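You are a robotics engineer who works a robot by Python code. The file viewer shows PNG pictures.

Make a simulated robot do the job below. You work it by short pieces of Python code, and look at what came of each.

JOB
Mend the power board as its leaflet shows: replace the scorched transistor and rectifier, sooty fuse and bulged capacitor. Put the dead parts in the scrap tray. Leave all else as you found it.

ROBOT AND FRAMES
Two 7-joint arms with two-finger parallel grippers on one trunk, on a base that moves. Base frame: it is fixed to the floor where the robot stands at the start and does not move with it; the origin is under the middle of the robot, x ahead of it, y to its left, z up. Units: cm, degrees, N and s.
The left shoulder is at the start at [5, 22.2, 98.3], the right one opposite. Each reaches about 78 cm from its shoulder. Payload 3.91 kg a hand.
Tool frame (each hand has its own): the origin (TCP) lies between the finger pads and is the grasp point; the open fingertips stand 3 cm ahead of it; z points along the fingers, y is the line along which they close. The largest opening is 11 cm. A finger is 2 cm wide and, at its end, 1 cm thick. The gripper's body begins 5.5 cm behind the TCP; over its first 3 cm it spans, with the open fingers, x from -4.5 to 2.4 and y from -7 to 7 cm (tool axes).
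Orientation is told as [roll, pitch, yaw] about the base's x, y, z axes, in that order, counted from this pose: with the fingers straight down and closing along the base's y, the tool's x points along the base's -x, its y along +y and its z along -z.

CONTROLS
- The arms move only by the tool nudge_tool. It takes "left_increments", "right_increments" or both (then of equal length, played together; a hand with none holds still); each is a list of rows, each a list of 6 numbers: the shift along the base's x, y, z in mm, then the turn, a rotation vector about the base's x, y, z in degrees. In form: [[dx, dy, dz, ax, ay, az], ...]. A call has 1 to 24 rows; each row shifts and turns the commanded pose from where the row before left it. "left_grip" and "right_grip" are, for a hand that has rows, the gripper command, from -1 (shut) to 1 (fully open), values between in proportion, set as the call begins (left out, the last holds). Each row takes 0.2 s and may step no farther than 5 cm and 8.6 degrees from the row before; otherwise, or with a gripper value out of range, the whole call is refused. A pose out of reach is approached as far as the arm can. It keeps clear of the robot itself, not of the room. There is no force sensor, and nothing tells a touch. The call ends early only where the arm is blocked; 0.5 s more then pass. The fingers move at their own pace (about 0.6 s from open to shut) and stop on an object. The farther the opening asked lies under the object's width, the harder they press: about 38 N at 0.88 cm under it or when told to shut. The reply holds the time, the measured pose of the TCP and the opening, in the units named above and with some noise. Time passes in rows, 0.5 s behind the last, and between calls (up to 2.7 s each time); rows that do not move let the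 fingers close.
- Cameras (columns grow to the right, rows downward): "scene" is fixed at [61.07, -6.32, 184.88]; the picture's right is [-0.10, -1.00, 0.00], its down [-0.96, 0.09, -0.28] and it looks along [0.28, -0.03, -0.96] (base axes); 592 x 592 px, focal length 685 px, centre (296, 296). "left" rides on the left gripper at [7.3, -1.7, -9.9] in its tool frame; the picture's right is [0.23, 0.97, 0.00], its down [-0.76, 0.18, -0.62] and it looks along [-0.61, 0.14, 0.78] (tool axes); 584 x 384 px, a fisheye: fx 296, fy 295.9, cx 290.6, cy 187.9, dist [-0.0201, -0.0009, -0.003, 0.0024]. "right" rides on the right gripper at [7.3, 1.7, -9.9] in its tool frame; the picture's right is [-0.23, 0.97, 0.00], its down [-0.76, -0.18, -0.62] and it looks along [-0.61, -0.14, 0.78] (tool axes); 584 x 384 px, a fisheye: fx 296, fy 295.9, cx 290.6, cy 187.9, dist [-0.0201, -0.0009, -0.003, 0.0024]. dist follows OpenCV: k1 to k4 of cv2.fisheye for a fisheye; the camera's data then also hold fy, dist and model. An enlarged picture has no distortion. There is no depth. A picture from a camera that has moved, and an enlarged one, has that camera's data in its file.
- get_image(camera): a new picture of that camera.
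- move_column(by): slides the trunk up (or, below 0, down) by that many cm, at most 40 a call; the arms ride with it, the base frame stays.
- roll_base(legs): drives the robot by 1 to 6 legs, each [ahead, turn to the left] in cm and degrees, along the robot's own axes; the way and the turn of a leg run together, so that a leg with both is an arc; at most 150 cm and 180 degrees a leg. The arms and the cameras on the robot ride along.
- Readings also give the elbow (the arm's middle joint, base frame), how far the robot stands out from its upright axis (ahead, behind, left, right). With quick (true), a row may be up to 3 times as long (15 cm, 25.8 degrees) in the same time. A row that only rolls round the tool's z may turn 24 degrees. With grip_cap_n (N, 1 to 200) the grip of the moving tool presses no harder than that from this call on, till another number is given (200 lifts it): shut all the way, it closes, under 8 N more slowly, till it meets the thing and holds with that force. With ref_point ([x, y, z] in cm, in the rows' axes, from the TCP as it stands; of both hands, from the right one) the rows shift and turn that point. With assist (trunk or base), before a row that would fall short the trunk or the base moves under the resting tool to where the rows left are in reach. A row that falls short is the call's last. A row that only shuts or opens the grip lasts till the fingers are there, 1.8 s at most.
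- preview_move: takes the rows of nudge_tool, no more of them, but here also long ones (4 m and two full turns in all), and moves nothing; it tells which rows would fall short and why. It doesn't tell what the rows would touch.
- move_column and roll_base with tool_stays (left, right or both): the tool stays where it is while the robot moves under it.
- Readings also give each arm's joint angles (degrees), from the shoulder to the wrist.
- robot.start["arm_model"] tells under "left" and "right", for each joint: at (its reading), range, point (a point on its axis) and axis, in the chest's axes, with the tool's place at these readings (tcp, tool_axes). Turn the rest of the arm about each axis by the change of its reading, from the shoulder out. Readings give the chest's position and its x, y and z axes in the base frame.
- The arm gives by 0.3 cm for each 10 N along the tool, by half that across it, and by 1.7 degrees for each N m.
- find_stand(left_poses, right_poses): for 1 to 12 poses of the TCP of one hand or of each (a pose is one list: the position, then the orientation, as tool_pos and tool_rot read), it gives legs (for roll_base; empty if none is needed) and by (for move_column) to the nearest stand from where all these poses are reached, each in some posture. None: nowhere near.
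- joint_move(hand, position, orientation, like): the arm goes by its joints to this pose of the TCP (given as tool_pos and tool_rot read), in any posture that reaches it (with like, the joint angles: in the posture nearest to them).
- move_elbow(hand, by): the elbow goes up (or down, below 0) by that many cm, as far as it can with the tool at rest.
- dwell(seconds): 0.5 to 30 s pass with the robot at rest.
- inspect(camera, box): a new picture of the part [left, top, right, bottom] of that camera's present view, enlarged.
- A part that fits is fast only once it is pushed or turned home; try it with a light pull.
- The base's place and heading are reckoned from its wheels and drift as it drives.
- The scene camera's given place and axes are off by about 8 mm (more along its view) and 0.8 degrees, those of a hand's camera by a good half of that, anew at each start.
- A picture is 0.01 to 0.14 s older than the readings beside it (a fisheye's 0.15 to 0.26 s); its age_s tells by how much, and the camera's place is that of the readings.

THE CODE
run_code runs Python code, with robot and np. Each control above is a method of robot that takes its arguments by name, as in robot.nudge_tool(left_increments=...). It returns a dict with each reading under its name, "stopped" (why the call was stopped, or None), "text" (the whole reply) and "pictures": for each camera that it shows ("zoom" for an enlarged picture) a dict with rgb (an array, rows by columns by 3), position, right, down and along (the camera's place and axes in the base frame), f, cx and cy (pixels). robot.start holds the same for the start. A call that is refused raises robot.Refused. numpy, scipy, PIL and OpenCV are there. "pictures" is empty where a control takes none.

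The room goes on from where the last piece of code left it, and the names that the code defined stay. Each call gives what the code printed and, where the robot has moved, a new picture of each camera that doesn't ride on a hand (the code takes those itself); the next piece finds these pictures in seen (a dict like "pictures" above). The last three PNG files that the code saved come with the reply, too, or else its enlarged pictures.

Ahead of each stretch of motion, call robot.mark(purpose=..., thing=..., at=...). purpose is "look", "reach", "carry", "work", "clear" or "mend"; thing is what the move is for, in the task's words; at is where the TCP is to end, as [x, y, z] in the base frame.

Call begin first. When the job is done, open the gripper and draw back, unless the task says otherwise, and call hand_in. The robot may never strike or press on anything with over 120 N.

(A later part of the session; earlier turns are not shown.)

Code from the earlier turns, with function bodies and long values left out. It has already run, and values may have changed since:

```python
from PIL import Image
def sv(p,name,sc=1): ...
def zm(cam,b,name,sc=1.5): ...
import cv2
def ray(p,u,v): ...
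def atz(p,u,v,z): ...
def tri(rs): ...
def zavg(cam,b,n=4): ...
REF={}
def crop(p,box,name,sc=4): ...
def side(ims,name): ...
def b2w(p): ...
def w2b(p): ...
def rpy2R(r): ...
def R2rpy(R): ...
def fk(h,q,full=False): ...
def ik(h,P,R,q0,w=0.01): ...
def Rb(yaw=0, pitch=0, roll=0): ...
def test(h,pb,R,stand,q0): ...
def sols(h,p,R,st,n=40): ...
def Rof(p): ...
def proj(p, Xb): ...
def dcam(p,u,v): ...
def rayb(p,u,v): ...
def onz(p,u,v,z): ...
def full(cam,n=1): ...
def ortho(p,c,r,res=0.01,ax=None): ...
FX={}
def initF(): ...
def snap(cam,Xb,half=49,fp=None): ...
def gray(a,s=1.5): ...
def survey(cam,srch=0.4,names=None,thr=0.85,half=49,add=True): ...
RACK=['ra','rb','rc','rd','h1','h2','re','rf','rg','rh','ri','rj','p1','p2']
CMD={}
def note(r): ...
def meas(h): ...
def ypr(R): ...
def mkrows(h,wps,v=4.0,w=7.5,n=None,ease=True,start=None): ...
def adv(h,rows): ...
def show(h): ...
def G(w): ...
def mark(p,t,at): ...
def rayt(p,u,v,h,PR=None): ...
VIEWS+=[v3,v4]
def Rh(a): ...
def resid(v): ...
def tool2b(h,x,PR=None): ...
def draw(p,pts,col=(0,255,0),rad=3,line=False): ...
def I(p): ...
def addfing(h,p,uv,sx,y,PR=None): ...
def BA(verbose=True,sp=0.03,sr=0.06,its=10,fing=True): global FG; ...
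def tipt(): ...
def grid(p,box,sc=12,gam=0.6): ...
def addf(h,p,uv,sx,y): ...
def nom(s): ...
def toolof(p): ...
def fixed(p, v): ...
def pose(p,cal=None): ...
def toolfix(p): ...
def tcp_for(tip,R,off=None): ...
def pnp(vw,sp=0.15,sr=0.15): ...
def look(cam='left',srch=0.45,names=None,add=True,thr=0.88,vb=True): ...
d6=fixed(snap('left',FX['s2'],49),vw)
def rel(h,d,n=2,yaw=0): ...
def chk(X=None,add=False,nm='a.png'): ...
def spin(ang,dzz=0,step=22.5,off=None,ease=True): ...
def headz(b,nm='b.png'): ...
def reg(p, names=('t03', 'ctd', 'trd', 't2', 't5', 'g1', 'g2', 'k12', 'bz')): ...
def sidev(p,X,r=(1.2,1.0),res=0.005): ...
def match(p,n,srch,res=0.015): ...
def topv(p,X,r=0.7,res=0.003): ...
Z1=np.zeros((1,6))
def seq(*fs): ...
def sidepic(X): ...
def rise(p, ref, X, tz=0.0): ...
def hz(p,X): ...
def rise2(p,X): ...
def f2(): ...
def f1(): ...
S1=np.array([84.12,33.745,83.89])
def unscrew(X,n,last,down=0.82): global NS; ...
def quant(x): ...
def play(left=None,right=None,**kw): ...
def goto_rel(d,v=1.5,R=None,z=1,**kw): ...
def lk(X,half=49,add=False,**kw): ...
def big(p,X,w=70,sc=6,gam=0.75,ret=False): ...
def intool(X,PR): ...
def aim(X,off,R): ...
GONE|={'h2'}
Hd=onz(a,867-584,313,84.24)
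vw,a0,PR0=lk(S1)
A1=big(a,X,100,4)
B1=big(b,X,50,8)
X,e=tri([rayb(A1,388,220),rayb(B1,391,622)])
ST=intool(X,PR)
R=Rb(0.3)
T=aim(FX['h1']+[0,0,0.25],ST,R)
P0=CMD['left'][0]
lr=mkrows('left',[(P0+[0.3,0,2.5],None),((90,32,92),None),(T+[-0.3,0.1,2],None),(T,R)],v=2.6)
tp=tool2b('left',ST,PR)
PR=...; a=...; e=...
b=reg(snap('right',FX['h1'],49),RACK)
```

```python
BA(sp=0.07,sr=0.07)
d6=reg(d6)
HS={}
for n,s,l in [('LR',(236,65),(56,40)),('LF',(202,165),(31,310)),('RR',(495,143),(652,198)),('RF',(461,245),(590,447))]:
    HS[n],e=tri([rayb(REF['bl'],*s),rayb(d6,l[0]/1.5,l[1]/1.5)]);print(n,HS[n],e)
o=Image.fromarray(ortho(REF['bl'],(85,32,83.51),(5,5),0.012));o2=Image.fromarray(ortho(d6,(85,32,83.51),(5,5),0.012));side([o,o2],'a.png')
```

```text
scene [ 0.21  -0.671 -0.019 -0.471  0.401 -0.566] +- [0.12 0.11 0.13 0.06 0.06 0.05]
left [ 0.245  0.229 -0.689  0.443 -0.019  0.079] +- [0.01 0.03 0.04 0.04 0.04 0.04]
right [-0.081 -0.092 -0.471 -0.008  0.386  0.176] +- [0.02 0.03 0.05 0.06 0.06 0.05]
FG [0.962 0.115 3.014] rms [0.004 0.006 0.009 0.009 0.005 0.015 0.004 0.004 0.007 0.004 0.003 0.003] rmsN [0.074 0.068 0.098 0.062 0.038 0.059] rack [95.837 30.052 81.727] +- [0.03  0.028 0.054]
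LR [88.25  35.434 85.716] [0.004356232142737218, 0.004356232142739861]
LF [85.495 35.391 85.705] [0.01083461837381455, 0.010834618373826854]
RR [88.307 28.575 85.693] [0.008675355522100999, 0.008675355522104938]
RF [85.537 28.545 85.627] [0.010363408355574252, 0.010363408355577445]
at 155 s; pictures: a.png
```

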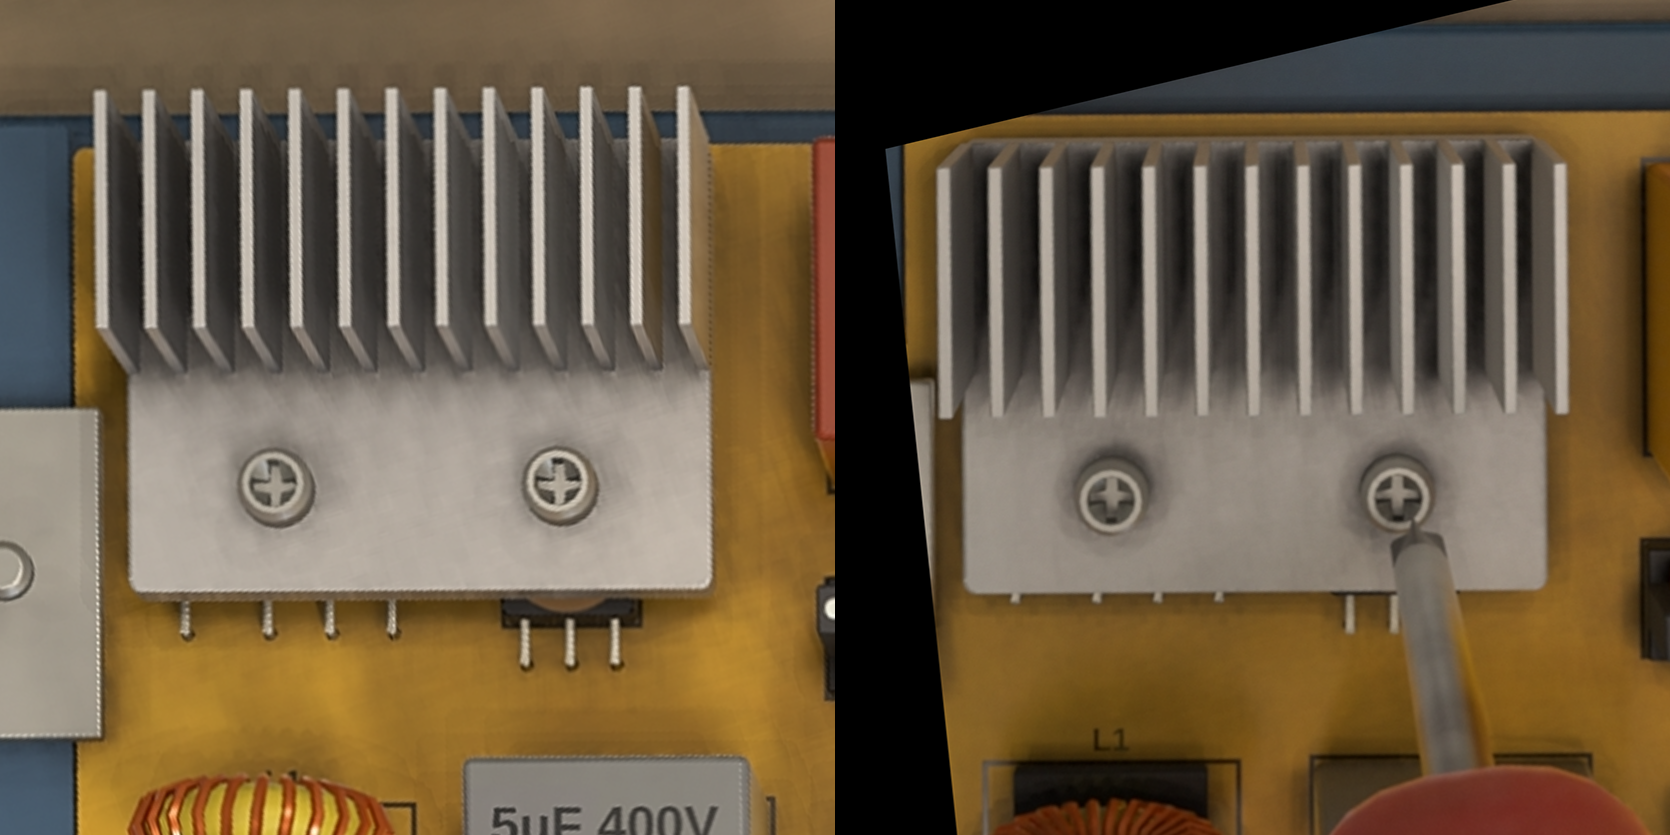

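```python
mark('clear','heat sink screw',CMD['left'][0]+[0,0,3])
r=play(left=Z1,lg=G(1.45),quiet=True);GONE|={'h1'}
YB=0.42
OFF=np.array([-0.18,-0.05,0.15]);R=Rb(-90+YB);HSG=np.array([86.9,31.99,87.0])
T=HSG-OFF;P0=CMD['left'][0]
mark('reach','heat sink',HSG)
lr=mkrows('left',[(P0+[0,0,2.3],None),((92,31,91),Rb(-40)),(T+[0.2,0,3.3],Rb(-84)),(T+[0,0,2.2],R)],v=2.5,w=8)
r=play(left=lr[:2],quiet=True)
r=play(left=np.r_[lr[2:],Z1],lg=G(4.2))
vw,a,PR=lk(HSG-[0,0,1.5],80,add=True);print(list(vw['obs']))
sv(vw['p'],'a.png',1.5);sv(a,'b.png',1.5)
```

```text
left t 158.9 pos [86.94 31.83 89.28] err [-0.13 -0.21  0.23] ypr [-90.   0.   0.] rerr [-0.  -0.  -0.4] w 4.22 q [ 97.  62. -96. 113.  93. -89. -40.] el [ 67.  53. 109.]
left n 13 maxres ('t5', 0.006) N [ 0.05  0.   -0.08  0.04  0.02  0.15] tool [87.066 31.884 89.243] [-90.08  -0.07   0.07] vs cmd [-0.012 -0.161  0.193]
['t5', 't2', 't03', 'trd', 'nTt', 'nRt', 'ra', 'rb', 'rd', 're', 'rf', 'rg', 'rh']
at 159 s; pictures: scene, a.png, b.png
```

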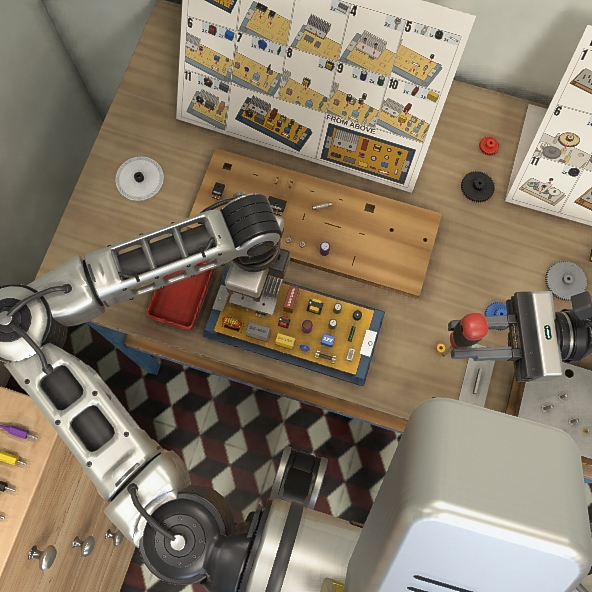

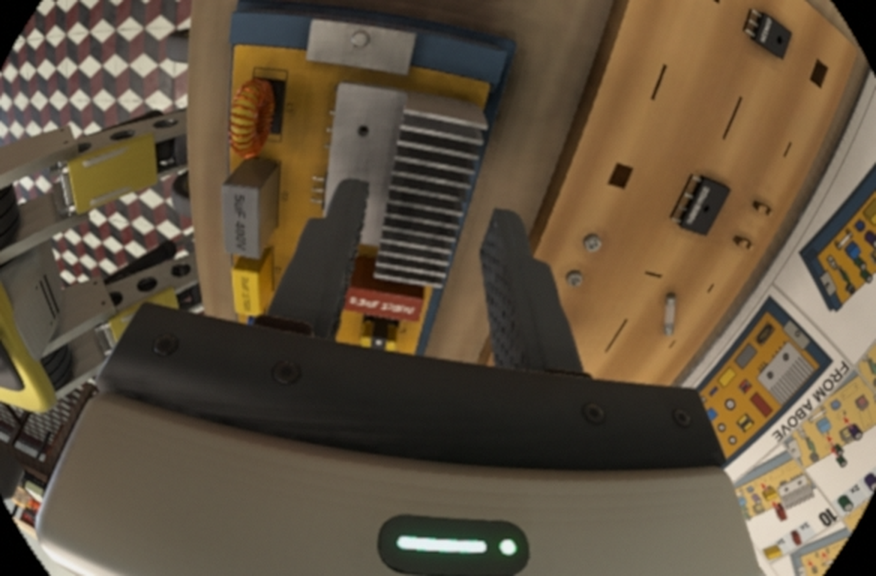

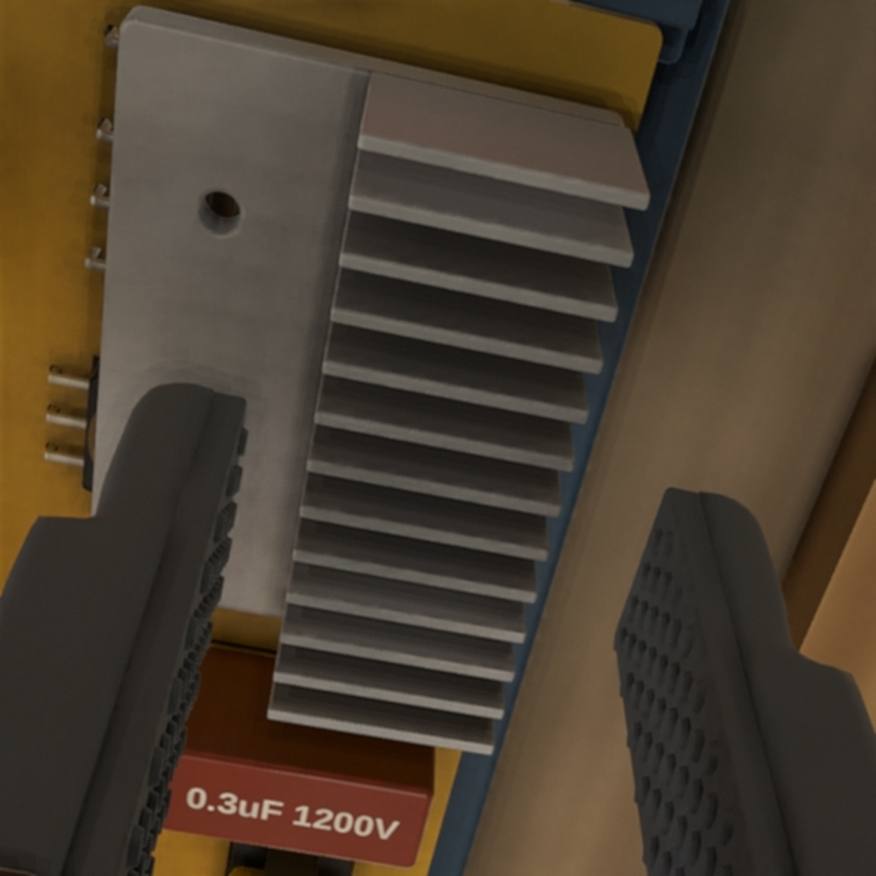

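```python
r=goto_rel([-0.12,0.06,-2.25],R=Rb(-90+YB+0.2),v=1.2,z=1)
vw,a,PR=lk(HSG-[0,0,1.5],80)
r=play(left=np.r_[Z1],lg=-1,grip_cap_n=28)
r=play(left=Z1,quiet=True)
vw,a,PR=lk(HSG-[0,0,1.5],80,add=True)
HSP=PR;HSa=a;HScmd=CMD['left']
HSz=fixed(snap('left',[85.5,34.3,84],49),vw)
side([I(a),I(HSz)],'a.png')
```

```text
left t 160.2 pos [86.94 32.06 86.88] err [-0.01 -0.04  0.08] ypr [-89.5   0.    0. ] rerr [-0.  -0.  -0.1] w 4.22 q [ 94.  62. -97. 114.  90. -86. -39.] el [ 67.  53. 108.]
left n 9 maxres ('rg', 0.009) N [ 0.12 -0.03  0.08 -0.04 -0.24  0.47] tool [86.961 31.939 86.865] [-89.87   0.05   0.1 ] vs cmd [ 0.005 -0.163  0.065]
left t 161.3 pos [86.94 32.07 86.87] err [-0.02 -0.03  0.07] ypr [-89.3   0.    0. ] rerr [-0.  -0.   0.1] w 2.7 q [ 94.  62. -97. 114.  90. -86. -39.] el [ 67.  53. 108.]
left n 10 maxres ('rf', 0.009) N [ 0.09 -0.04  0.06 -0.06  0.03  0.08] tool [86.985 31.972 86.866] [-89.34   0.01   0.07] vs cmd [ 0.029 -0.13   0.066]
at 162 s; pictures: scene, a.png
```

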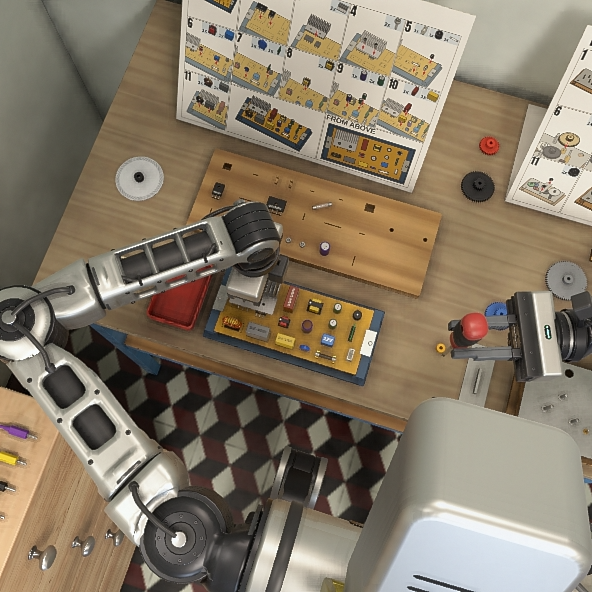

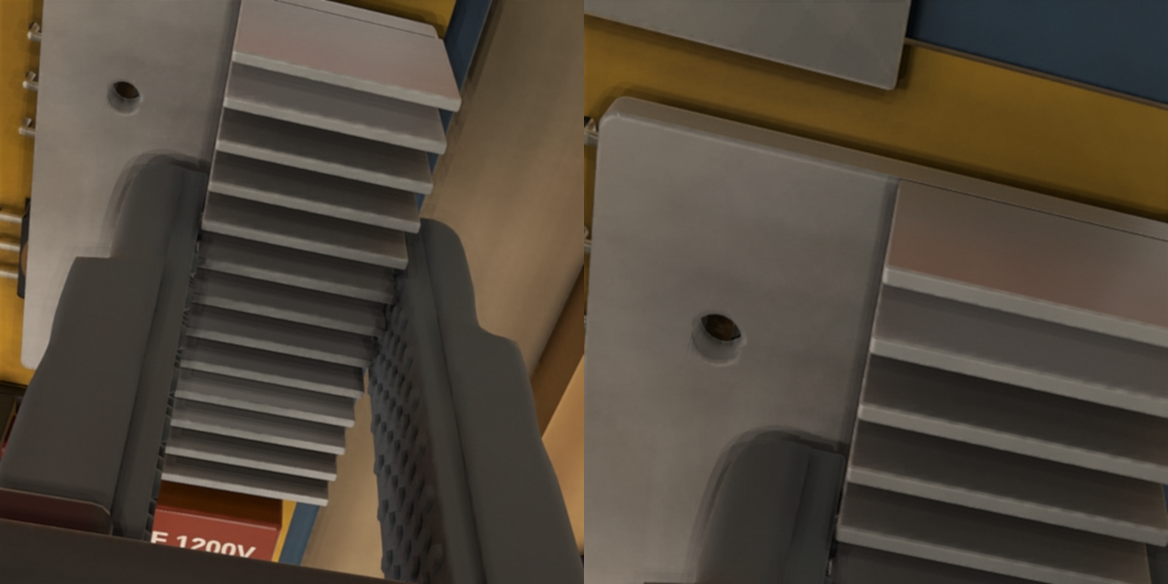

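```python
mark('carry','heat sink',[101.7,11.9,85.5])
r=play(left=np.r_[rel('left',[0,0,1.0],2),rel('left',[0,0,3.6],3),Z1,Z1])
vw,a,PR=lk(tool2b('left',[0,0,1.5]),80)
b=reg(snap('right',[86,29,85.8],52));HSb=b;HSbPR=PR
side([I(a).resize((876,876)),I(b).resize((876,876))],'a.png')
```

```text
left t 163.1 pos [86.96 31.83 91.67] err [ 0.   -0.27  0.27] ypr [-89.3   0.1  -0. ] rerr [ 0.1 -0.   0.1] w 2.7 q [ 98.  62. -93. 113.  96. -93. -39.] el [ 67.  53. 109.]
left n 12 maxres ('rg', 0.009) N [ 0.05  0.09  0.   -0.01  0.07  0.09] tool [87.009 31.87  91.626] [-89.37  -0.01   0.03] vs cmd [ 0.053 -0.232  0.226]
at 163 s; pictures: scene, a.png
```

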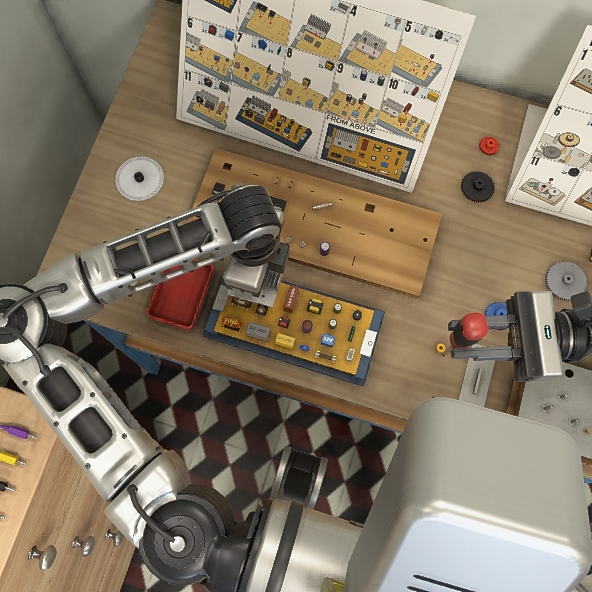

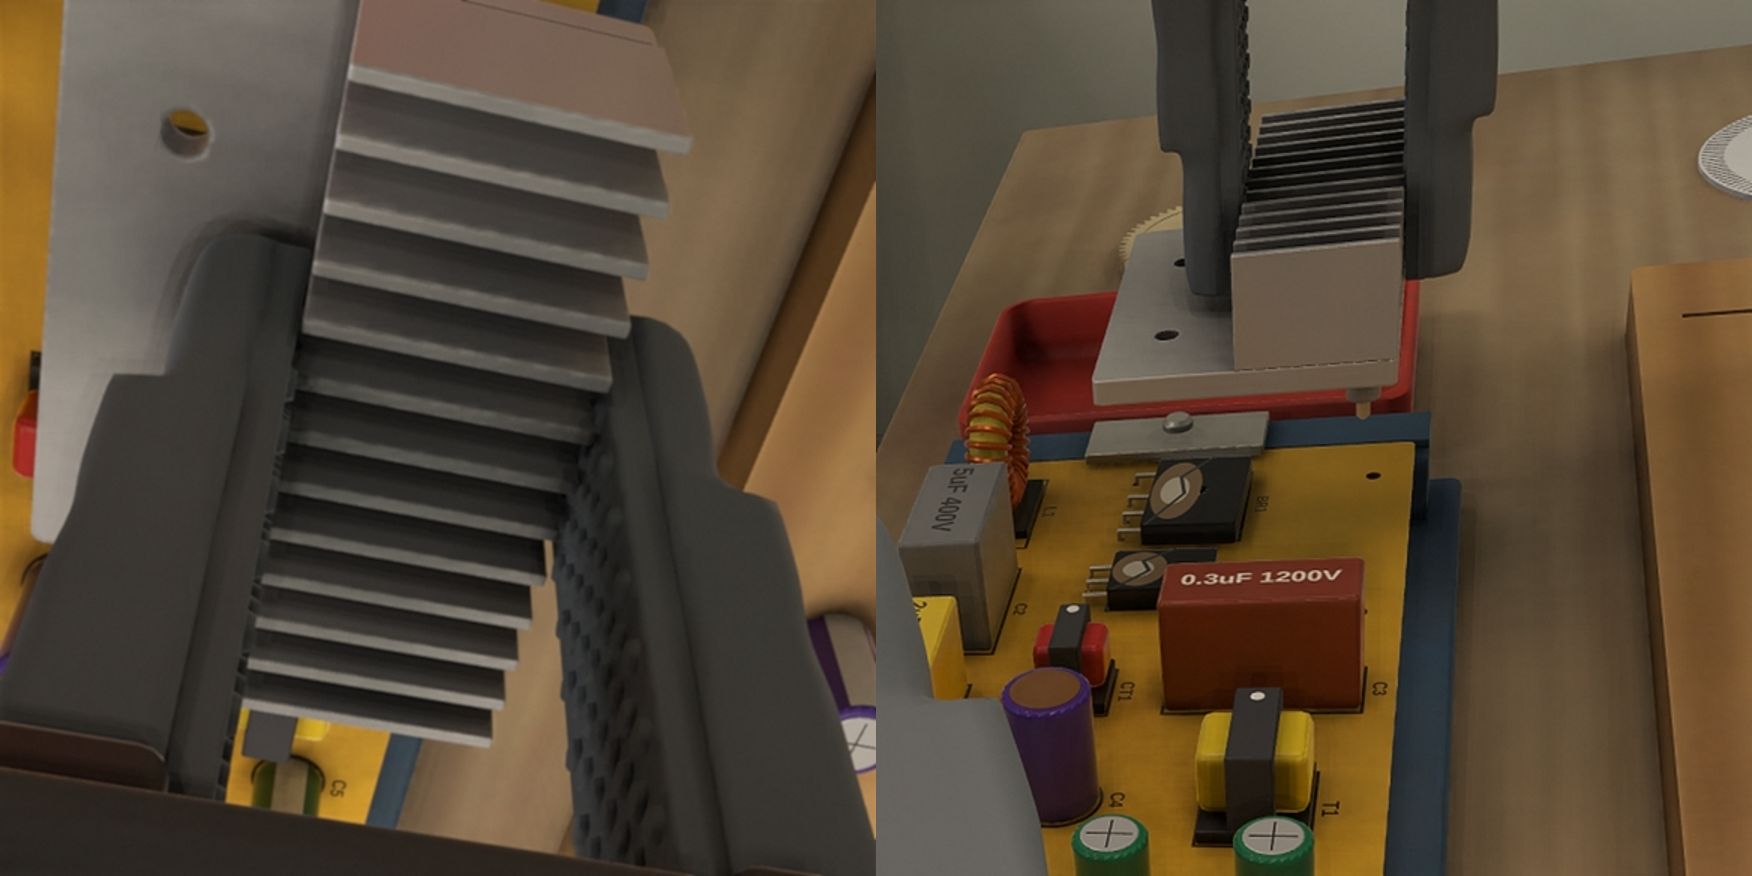

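```python
def onv(p,u,v,vv):
    o,d=rayb(p,u,v);return o+d*(vv-o[1])/d[1]
pg=onv(b,(1363-876)/1.5,419/1.5,PR[0][1]+0.02-2.805);print('peg tip',pg,intool(pg,PR))
sb=onv(b,(1363-876)/1.5,398/1.5,PR[0][1]+0.02-2.805);print('standoff foot',sb,intool(sb,PR))
print('plate under',intool(onv(b,(1300-876)/1.5,391/1.5,PR[0][1]+0.02-3.5),PR))
print('board hole',onv(b,(1373-876)/1.5,476/1.5,31.99+2.805))
Hh1=onz(HSz,719-584,339,83.51);print('hole1',Hh1,intool(Hh1,HSP))
print(FX['p1'],FX['p2'],CMD['left'][0])
```

```text
peg tip [87.784 29.085 86.825] [-2.793  0.741  4.802]
standoff foot [87.781 29.085 87.251] [-2.793  0.738  4.376]
plate under [-3.476 -0.317  3.816]
board hole [87.695 34.795 82.545]
hole1 [84.127 33.58  83.51 ] [ 1.64  -2.844  3.353]
[102.738  14.687  81.724] [102.791   9.085  81.723] [86.956 32.102 91.4  ]
at 163 s; pictures: none, as the robot has not moved
```

```python
K=[[85.495,35.45,85.7],[88.25,35.49,85.7],[85.495,35.45,83.51],[84.14,33.71,83.51],[85.54,28.49,85.7],[88.3,28.52,85.7],[82.88,35.43,83.51]]
side([I(draw(HSz,K,rad=2)).resize((876,876)),I(draw(HSa,K,rad=2)).resize((876,876))],'a.png')
```

```text
at 163 s; pictures: a.png
```

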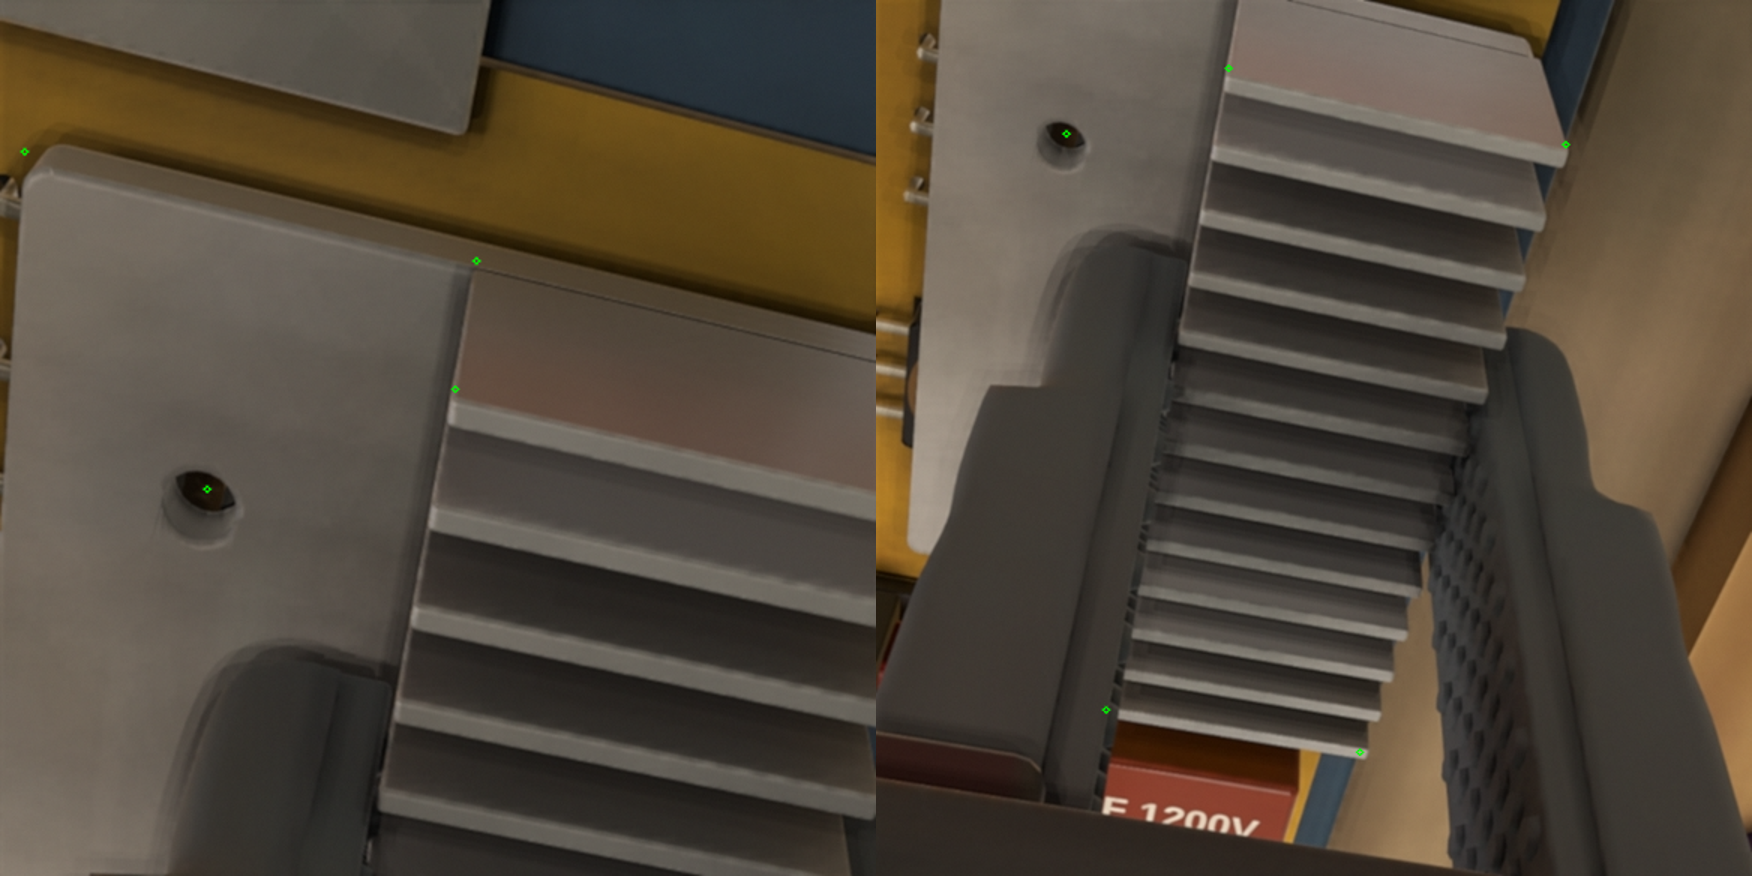

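```python
PEG=np.array([-0.05,0.73,4.80]);PM=(FX['p1']+FX['p2'])/2
R=Rb(-89.35);OFF=np.array([-0.05,-0.15,0.2])
T=aim(PM+[0,0,0.35],PEG,R);P0=CMD['left'][0]
mark('carry','heat sink',T-[0,0,1.6])
lr=mkrows('left',[((92,25,92.3),None),(T+[-1,1.2,3.5],None),(T,R)],v=3.0)
r=play(left=np.r_[lr,Z1,Z1])
vw,a,PR=lk(FX['p1'],70,add=True);print(list(vw['obs']))
pgs=tool2b('left',[PEG+[2.8,0,0],PEG-[2.8,0,0]],PR);print(pgs-[FX['p1'],FX['p2']])
b=reg(snap('right',PM,60),RACK);print(b['nobs'])
side([I(draw(a,[*pgs,FX['p1']],rad=2)).resize((876,876)),I(draw(b,[*pgs],rad=2)).resize((876,876))],'a.png')
```

```text
left t 165.8 pos [102.05  11.87  87.01] err [-0.04 -0.21  0.34] ypr [-89.3   0.2  -0.1] rerr [0.2 0.1 0. ] w 2.7 q [ 92.  12. -96.  61.  94. -86. -42.] el [ 81.  32. 108.]
left n 1 maxres ('bz', 0.042) N [0. 0. 0. 0. 0. 0.] tool [102.11   11.97   86.836] [-89.36   0.11  -0.01] vs cmd [ 0.029 -0.11   0.166]
['bz']
[[0.071 0.05  0.316]
 [0.08  0.053 0.307]]
3
at 166 s; pictures: scene, a.png
```

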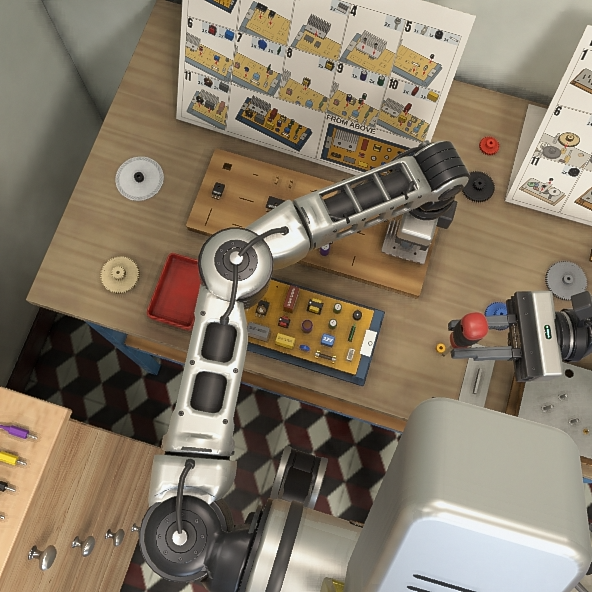

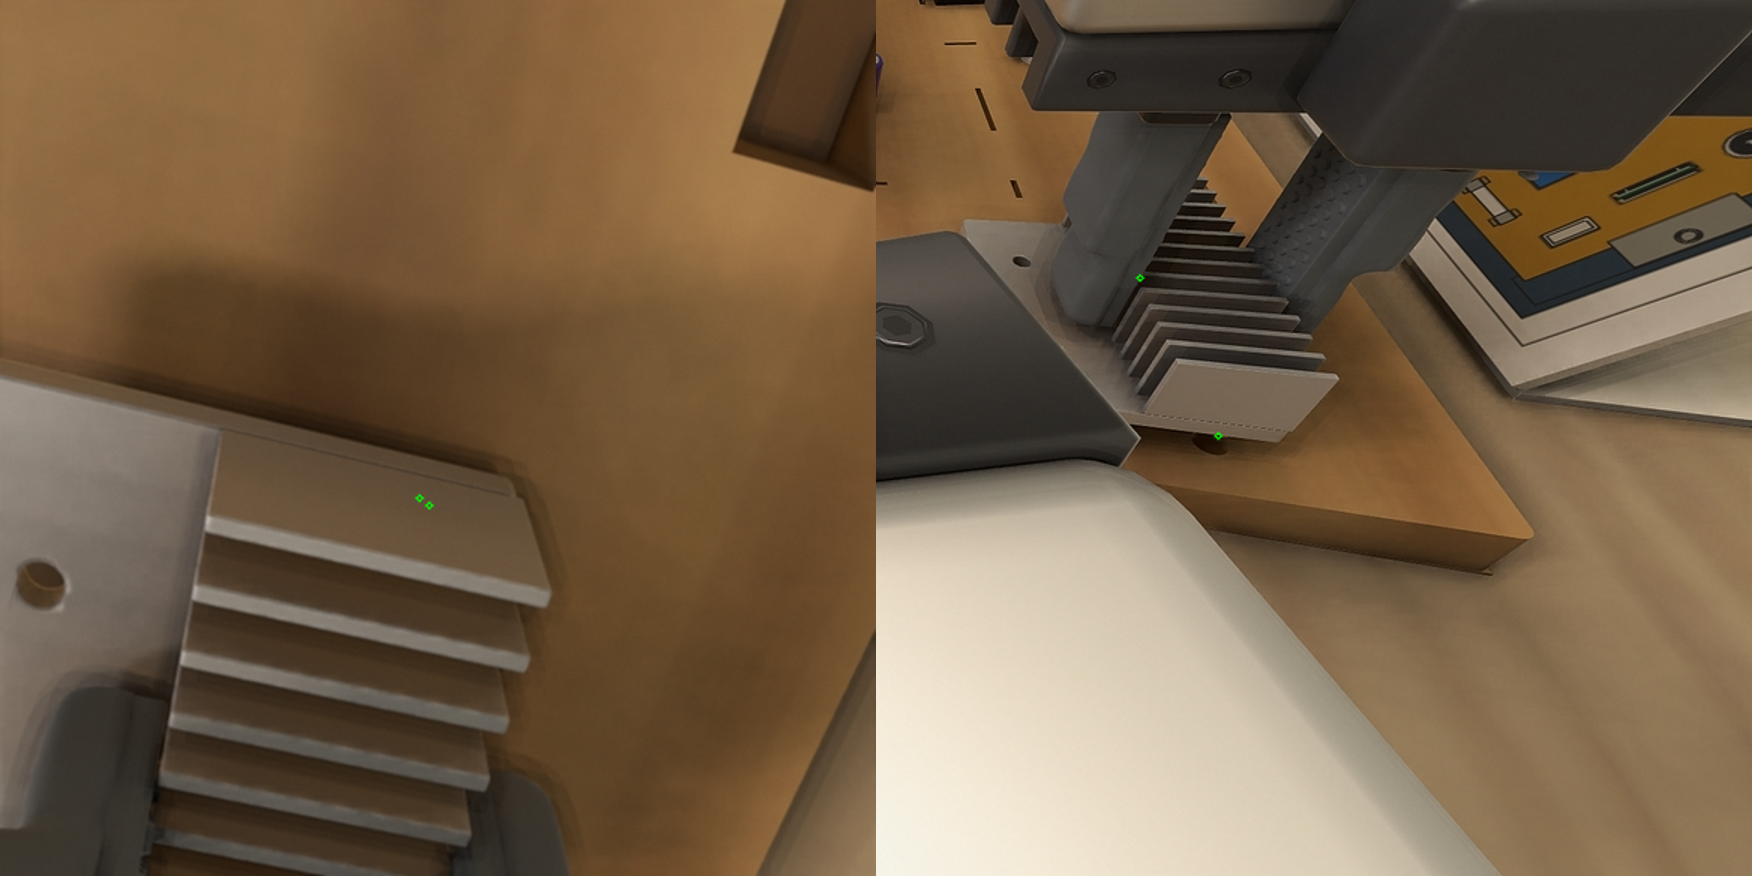

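```python
VIEWS.pop()
sc=snap('scene',[100,12,83.5],45)
ctr=PM+[-0.73-1.385,0,0]
for nm,uv in [('fin front',(1178,363)),('fin rear',(1337,378))]: print(nm,onz(b,(uv[0]-876)/1.5,uv[1]/1.5,85.72))
print('hole',onz(b,(1021-876)/1.5,261/1.5,83.53))
print('want: fin front',FX['p2']+[-2.13,-0.68,0],'rear',FX['p2']+[0.64,-0.66,0],'hole',PM+[-3.55,-1.73,0],PM+[-3.58,1.67,0])
o=ortho(sc,PM+[-2,0,1.8],(4,5),0.01).copy()
for q in (PM+[-3.55,-1.73,0],PM+[-3.58,1.67,0]): cv2.circle(o,(int(500-(q[1]-PM[1])*100),int(400-(q[0]-PM[0]+2)*100)),22,(0,255,0),1)
I(o).save('a.png')
```

```text
fin front [100.723   8.436  85.72 ]
fin rear [103.489   8.501  85.72 ]
hole [99.231 13.641 83.53 ]
want: fin front [100.661   8.405  81.723] rear [103.431   8.425  81.723] hole [99.215 10.156 81.724] [99.185 13.556 81.724]
at 166 s; pictures: a.png
```

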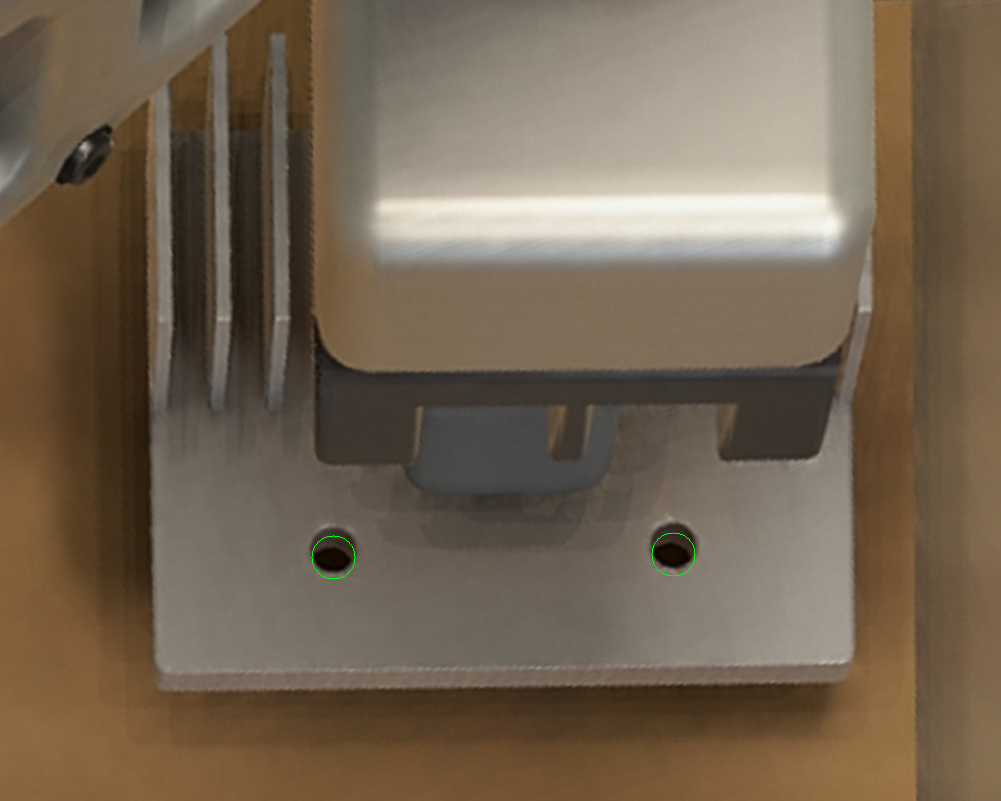

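```python
r=play(left=np.r_[rel('left',[-0.06,-0.02,-0.2],1),rel('left',[0,0,-1.15],4),Z1,Z1])
def scpic(X,h=45): return snap('scene',X,h)
sc=scpic([100,12,83]);b=reg(snap('right',PM,60),RACK)
o=ortho(sc,PM+[-2,0,0.45],(4,5),0.012).copy()
for q in (PM+[-3.55,-1.73,0],PM+[-3.58,1.67,0]): cv2.circle(o,(int(417-(q[1]-PM[1])/.012),int(333-(q[0]-PM[0]+2)/.012)),18,(0,255,0),1)
side([I(o),I(b)],'a.png')
```

```text
left t 167.3 pos [102.01  11.94  86.19] err [-0.02 -0.13  0.87] ypr [-89.3  -0.3   0.1] rerr [-0.3 -0.1  0. ] w 2.7 q [ 91.  13. -96.  61.  94. -85. -42.] el [ 81.  32. 107.]
at 167 s; pictures: scene, a.png
```

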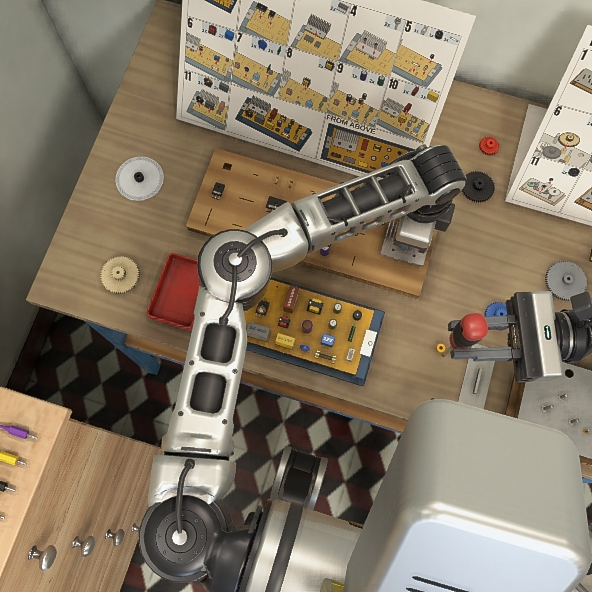

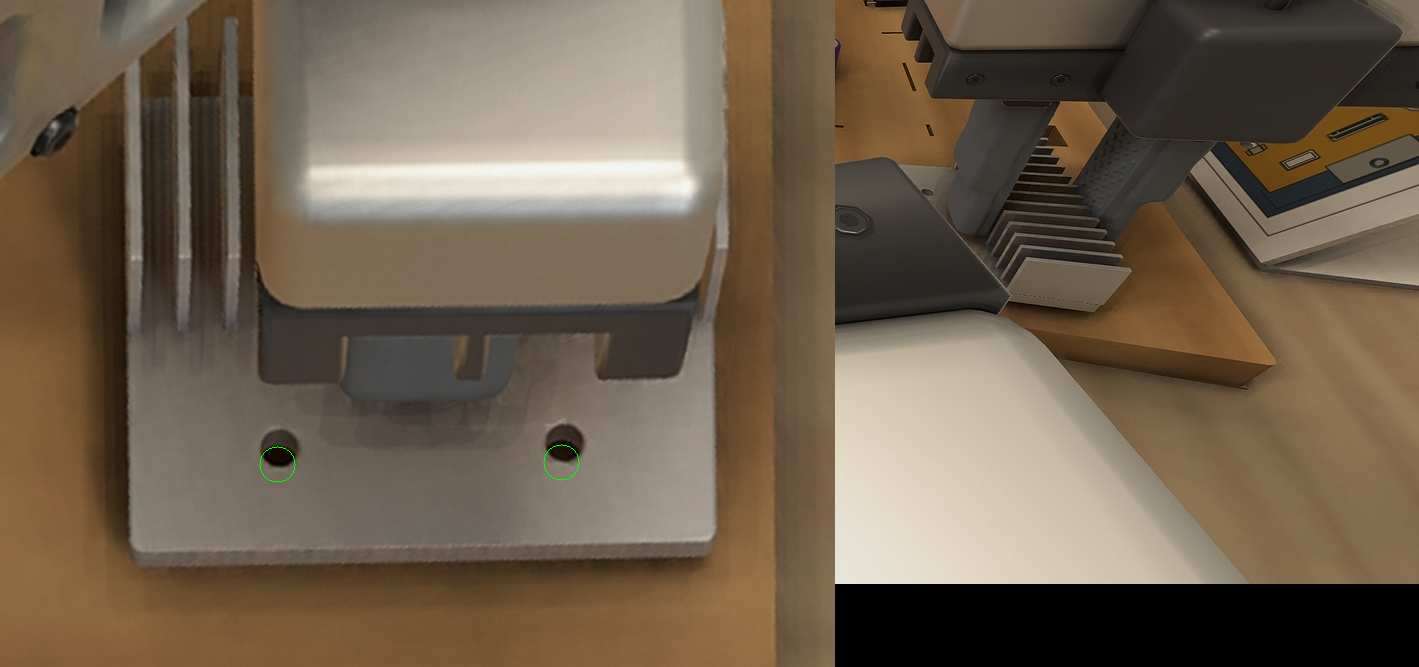

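```python
mark('mend','heat sink',CMD['left'][0]+[0,0,.45])
r=play(left=np.r_[rel('left',[0,0,0.45],1),Z1])
Bq=big(HSb,[87.5,29,87.6],60,7)
sc=scpic([100,12,83]);b=reg(snap('right',PM,60),RACK)
o=ortho(REF['rr'],PM,(0.7,3.5),0.005).copy()
for q in (FX['p1'],FX['p2']): cv2.circle(o,(int(700-(q[1]-PM[1])/.005),int(140-(q[0]-PM[0])/.005)),70,(0,255,0),1)
I(o).save('b.png')
side([sidev(HSb,np.array([87.5,29.05,87.6]),(1.6,1.5),0.004),I(big(b,FX['p2']+[-.6,-.7,2],90,4))],'a.png')
```

```text
left t 167.8 pos [101.99  11.91  86.2 ] err [-0.03 -0.16  0.43] ypr [-89.2  -0.2   0.2] rerr [-0.2 -0.2  0.1] w 2.7 q [ 91.  13. -96.  62.  94. -86. -41.] el [ 81.  32. 107.]
at 168 s; pictures: scene, b.png, a.png
```

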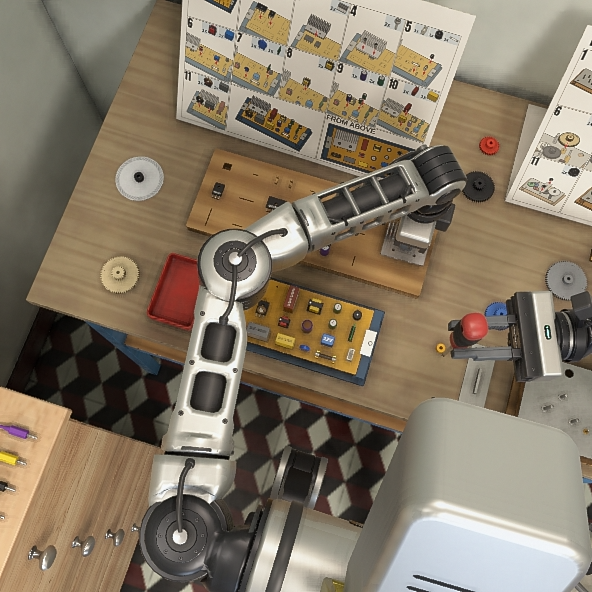

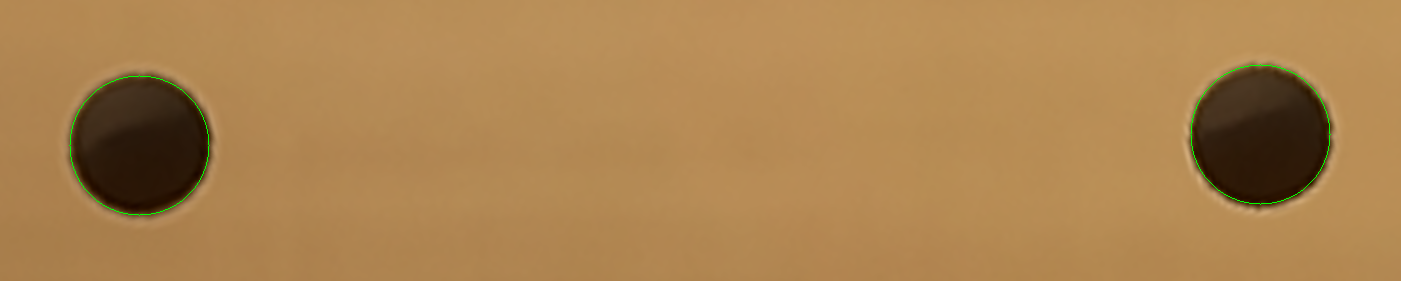

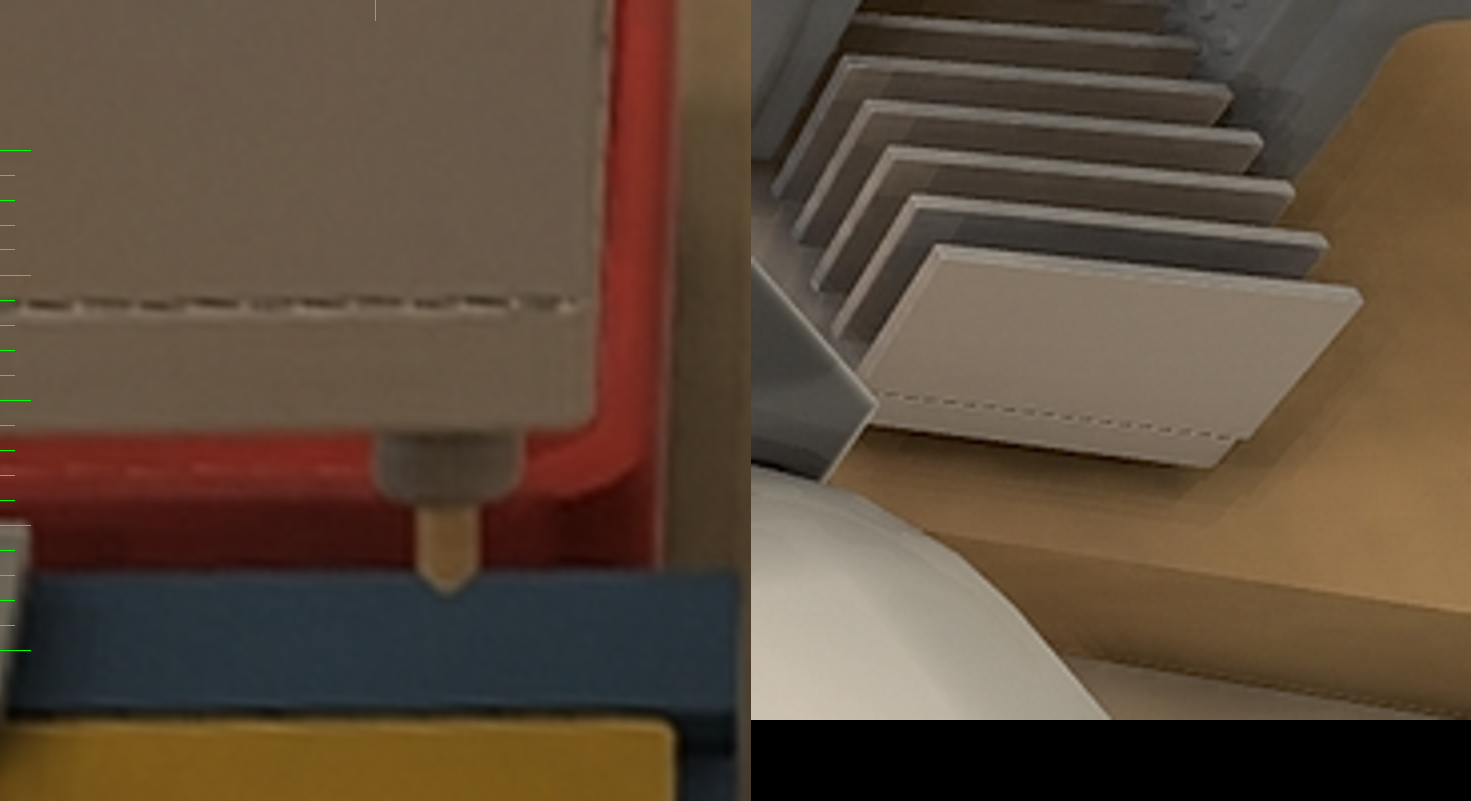

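```python
def gridv(p,X,r,res=0.005,step=0.5,gam=0.8):
    o=ortho(p,X,r,res);o=(255*(o/255.)**gam).astype(np.uint8);h,w=o.shape[0]//2,o.shape[1]//2
    for i in range(-80,81):
        L=22 if i%5==0 else 8;y=int(round(h-i*.1/res));x=int(round(w-i*.1/res));c=(0,255,0) if i else (255,0,0)
        for x0 in (0,o.shape[1]-L): cv2.line(o,(x0,y),(x0+L,y),c,1)
        for y0 in (0,o.shape[0]-L): cv2.line(o,(x,y0),(x,y0+L),c,1)
    return I(o)
sc=zavg('scene',[360,190,450,280],2);sc['cam']='scene'
gridv(sc,np.array([99.3,PM[1],82.72]),(1.8,4),0.005).save('a.png')
bb=big(b,FX['p2']+[-.6,-.7,2],90,4)
for zz in (84.88,84.93): print(onz(bb,1363-751,301,zz),onz(bb,943-751,256,zz))
print(onz(bb,1215-751,467,82.27),FX['p2'],PM)
gridv(b,np.array([102.5,9.0,84.92]),(1.2,1.2),0.004).save('b.png')
```

```text
[103.46    8.517  84.88 ] [100.684   8.472  84.88 ]
[103.427   8.477  84.93 ] [100.658   8.432  84.93 ]
[103.394   8.424  82.27 ] [102.791   9.085  81.723] [102.765  11.886  81.724]
at 168 s; pictures: a.png, b.png
```

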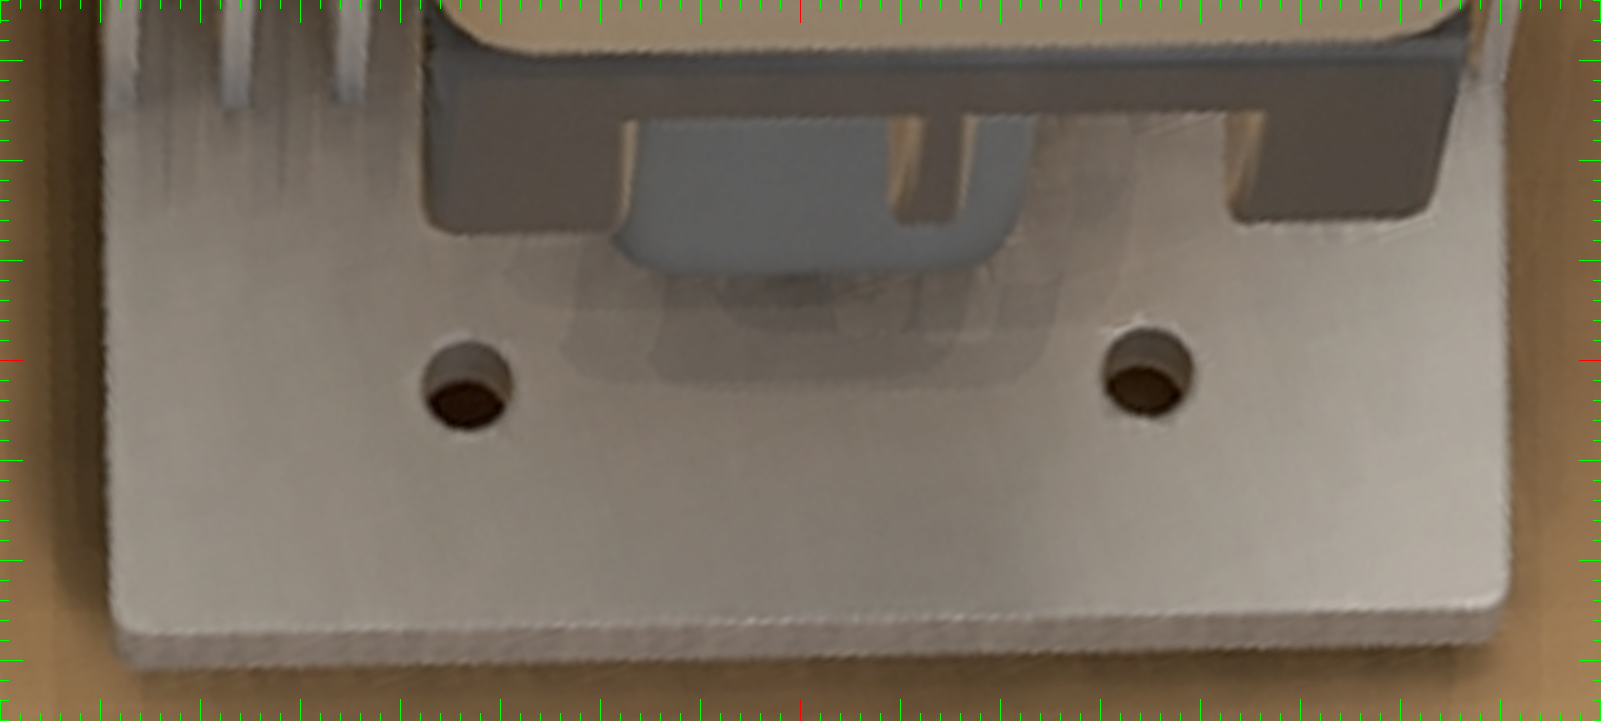

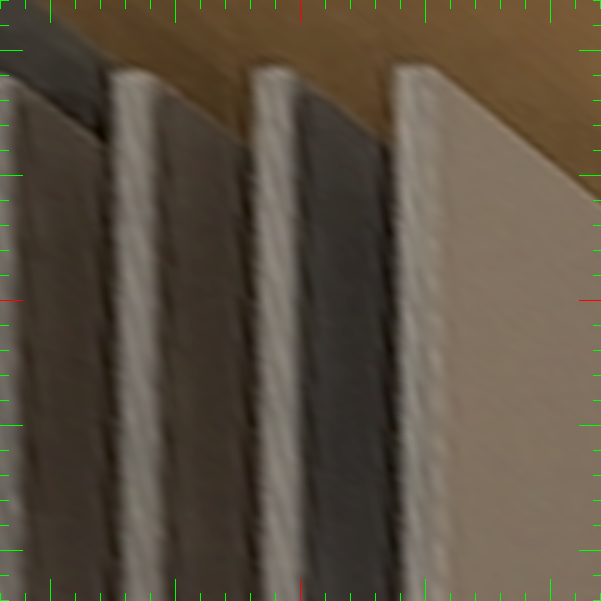

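```python
r=play(left=np.r_[rel('left',[0,0,0.3],1),rel('left',[-0.01,-0.045,0],1,yaw=-0.4),Z1,rel('left',[0,0,-0.45],2),Z1,Z1])
sc=zavg('scene',[360,190,450,280],2);sc['cam']='scene'
zt=toolof(full('left'))[0][2];print(zt)
gridv(sc,np.array([99.3,PM[1],82.72]),(1.8,4),0.005).save('a.png')
```

```text
left t 169.3 pos [101.93  11.81  86.05] err [-0.08 -0.21  0.43] ypr [-89.8   0.2   0.2] rerr [ 0.2 -0.2 -0.1] w 2.7 q [ 91.  12. -96.  61.  93. -86. -42.] el [ 81.  32. 107.]
86.06399206419397
at 169 s; pictures: scene, a.png
```

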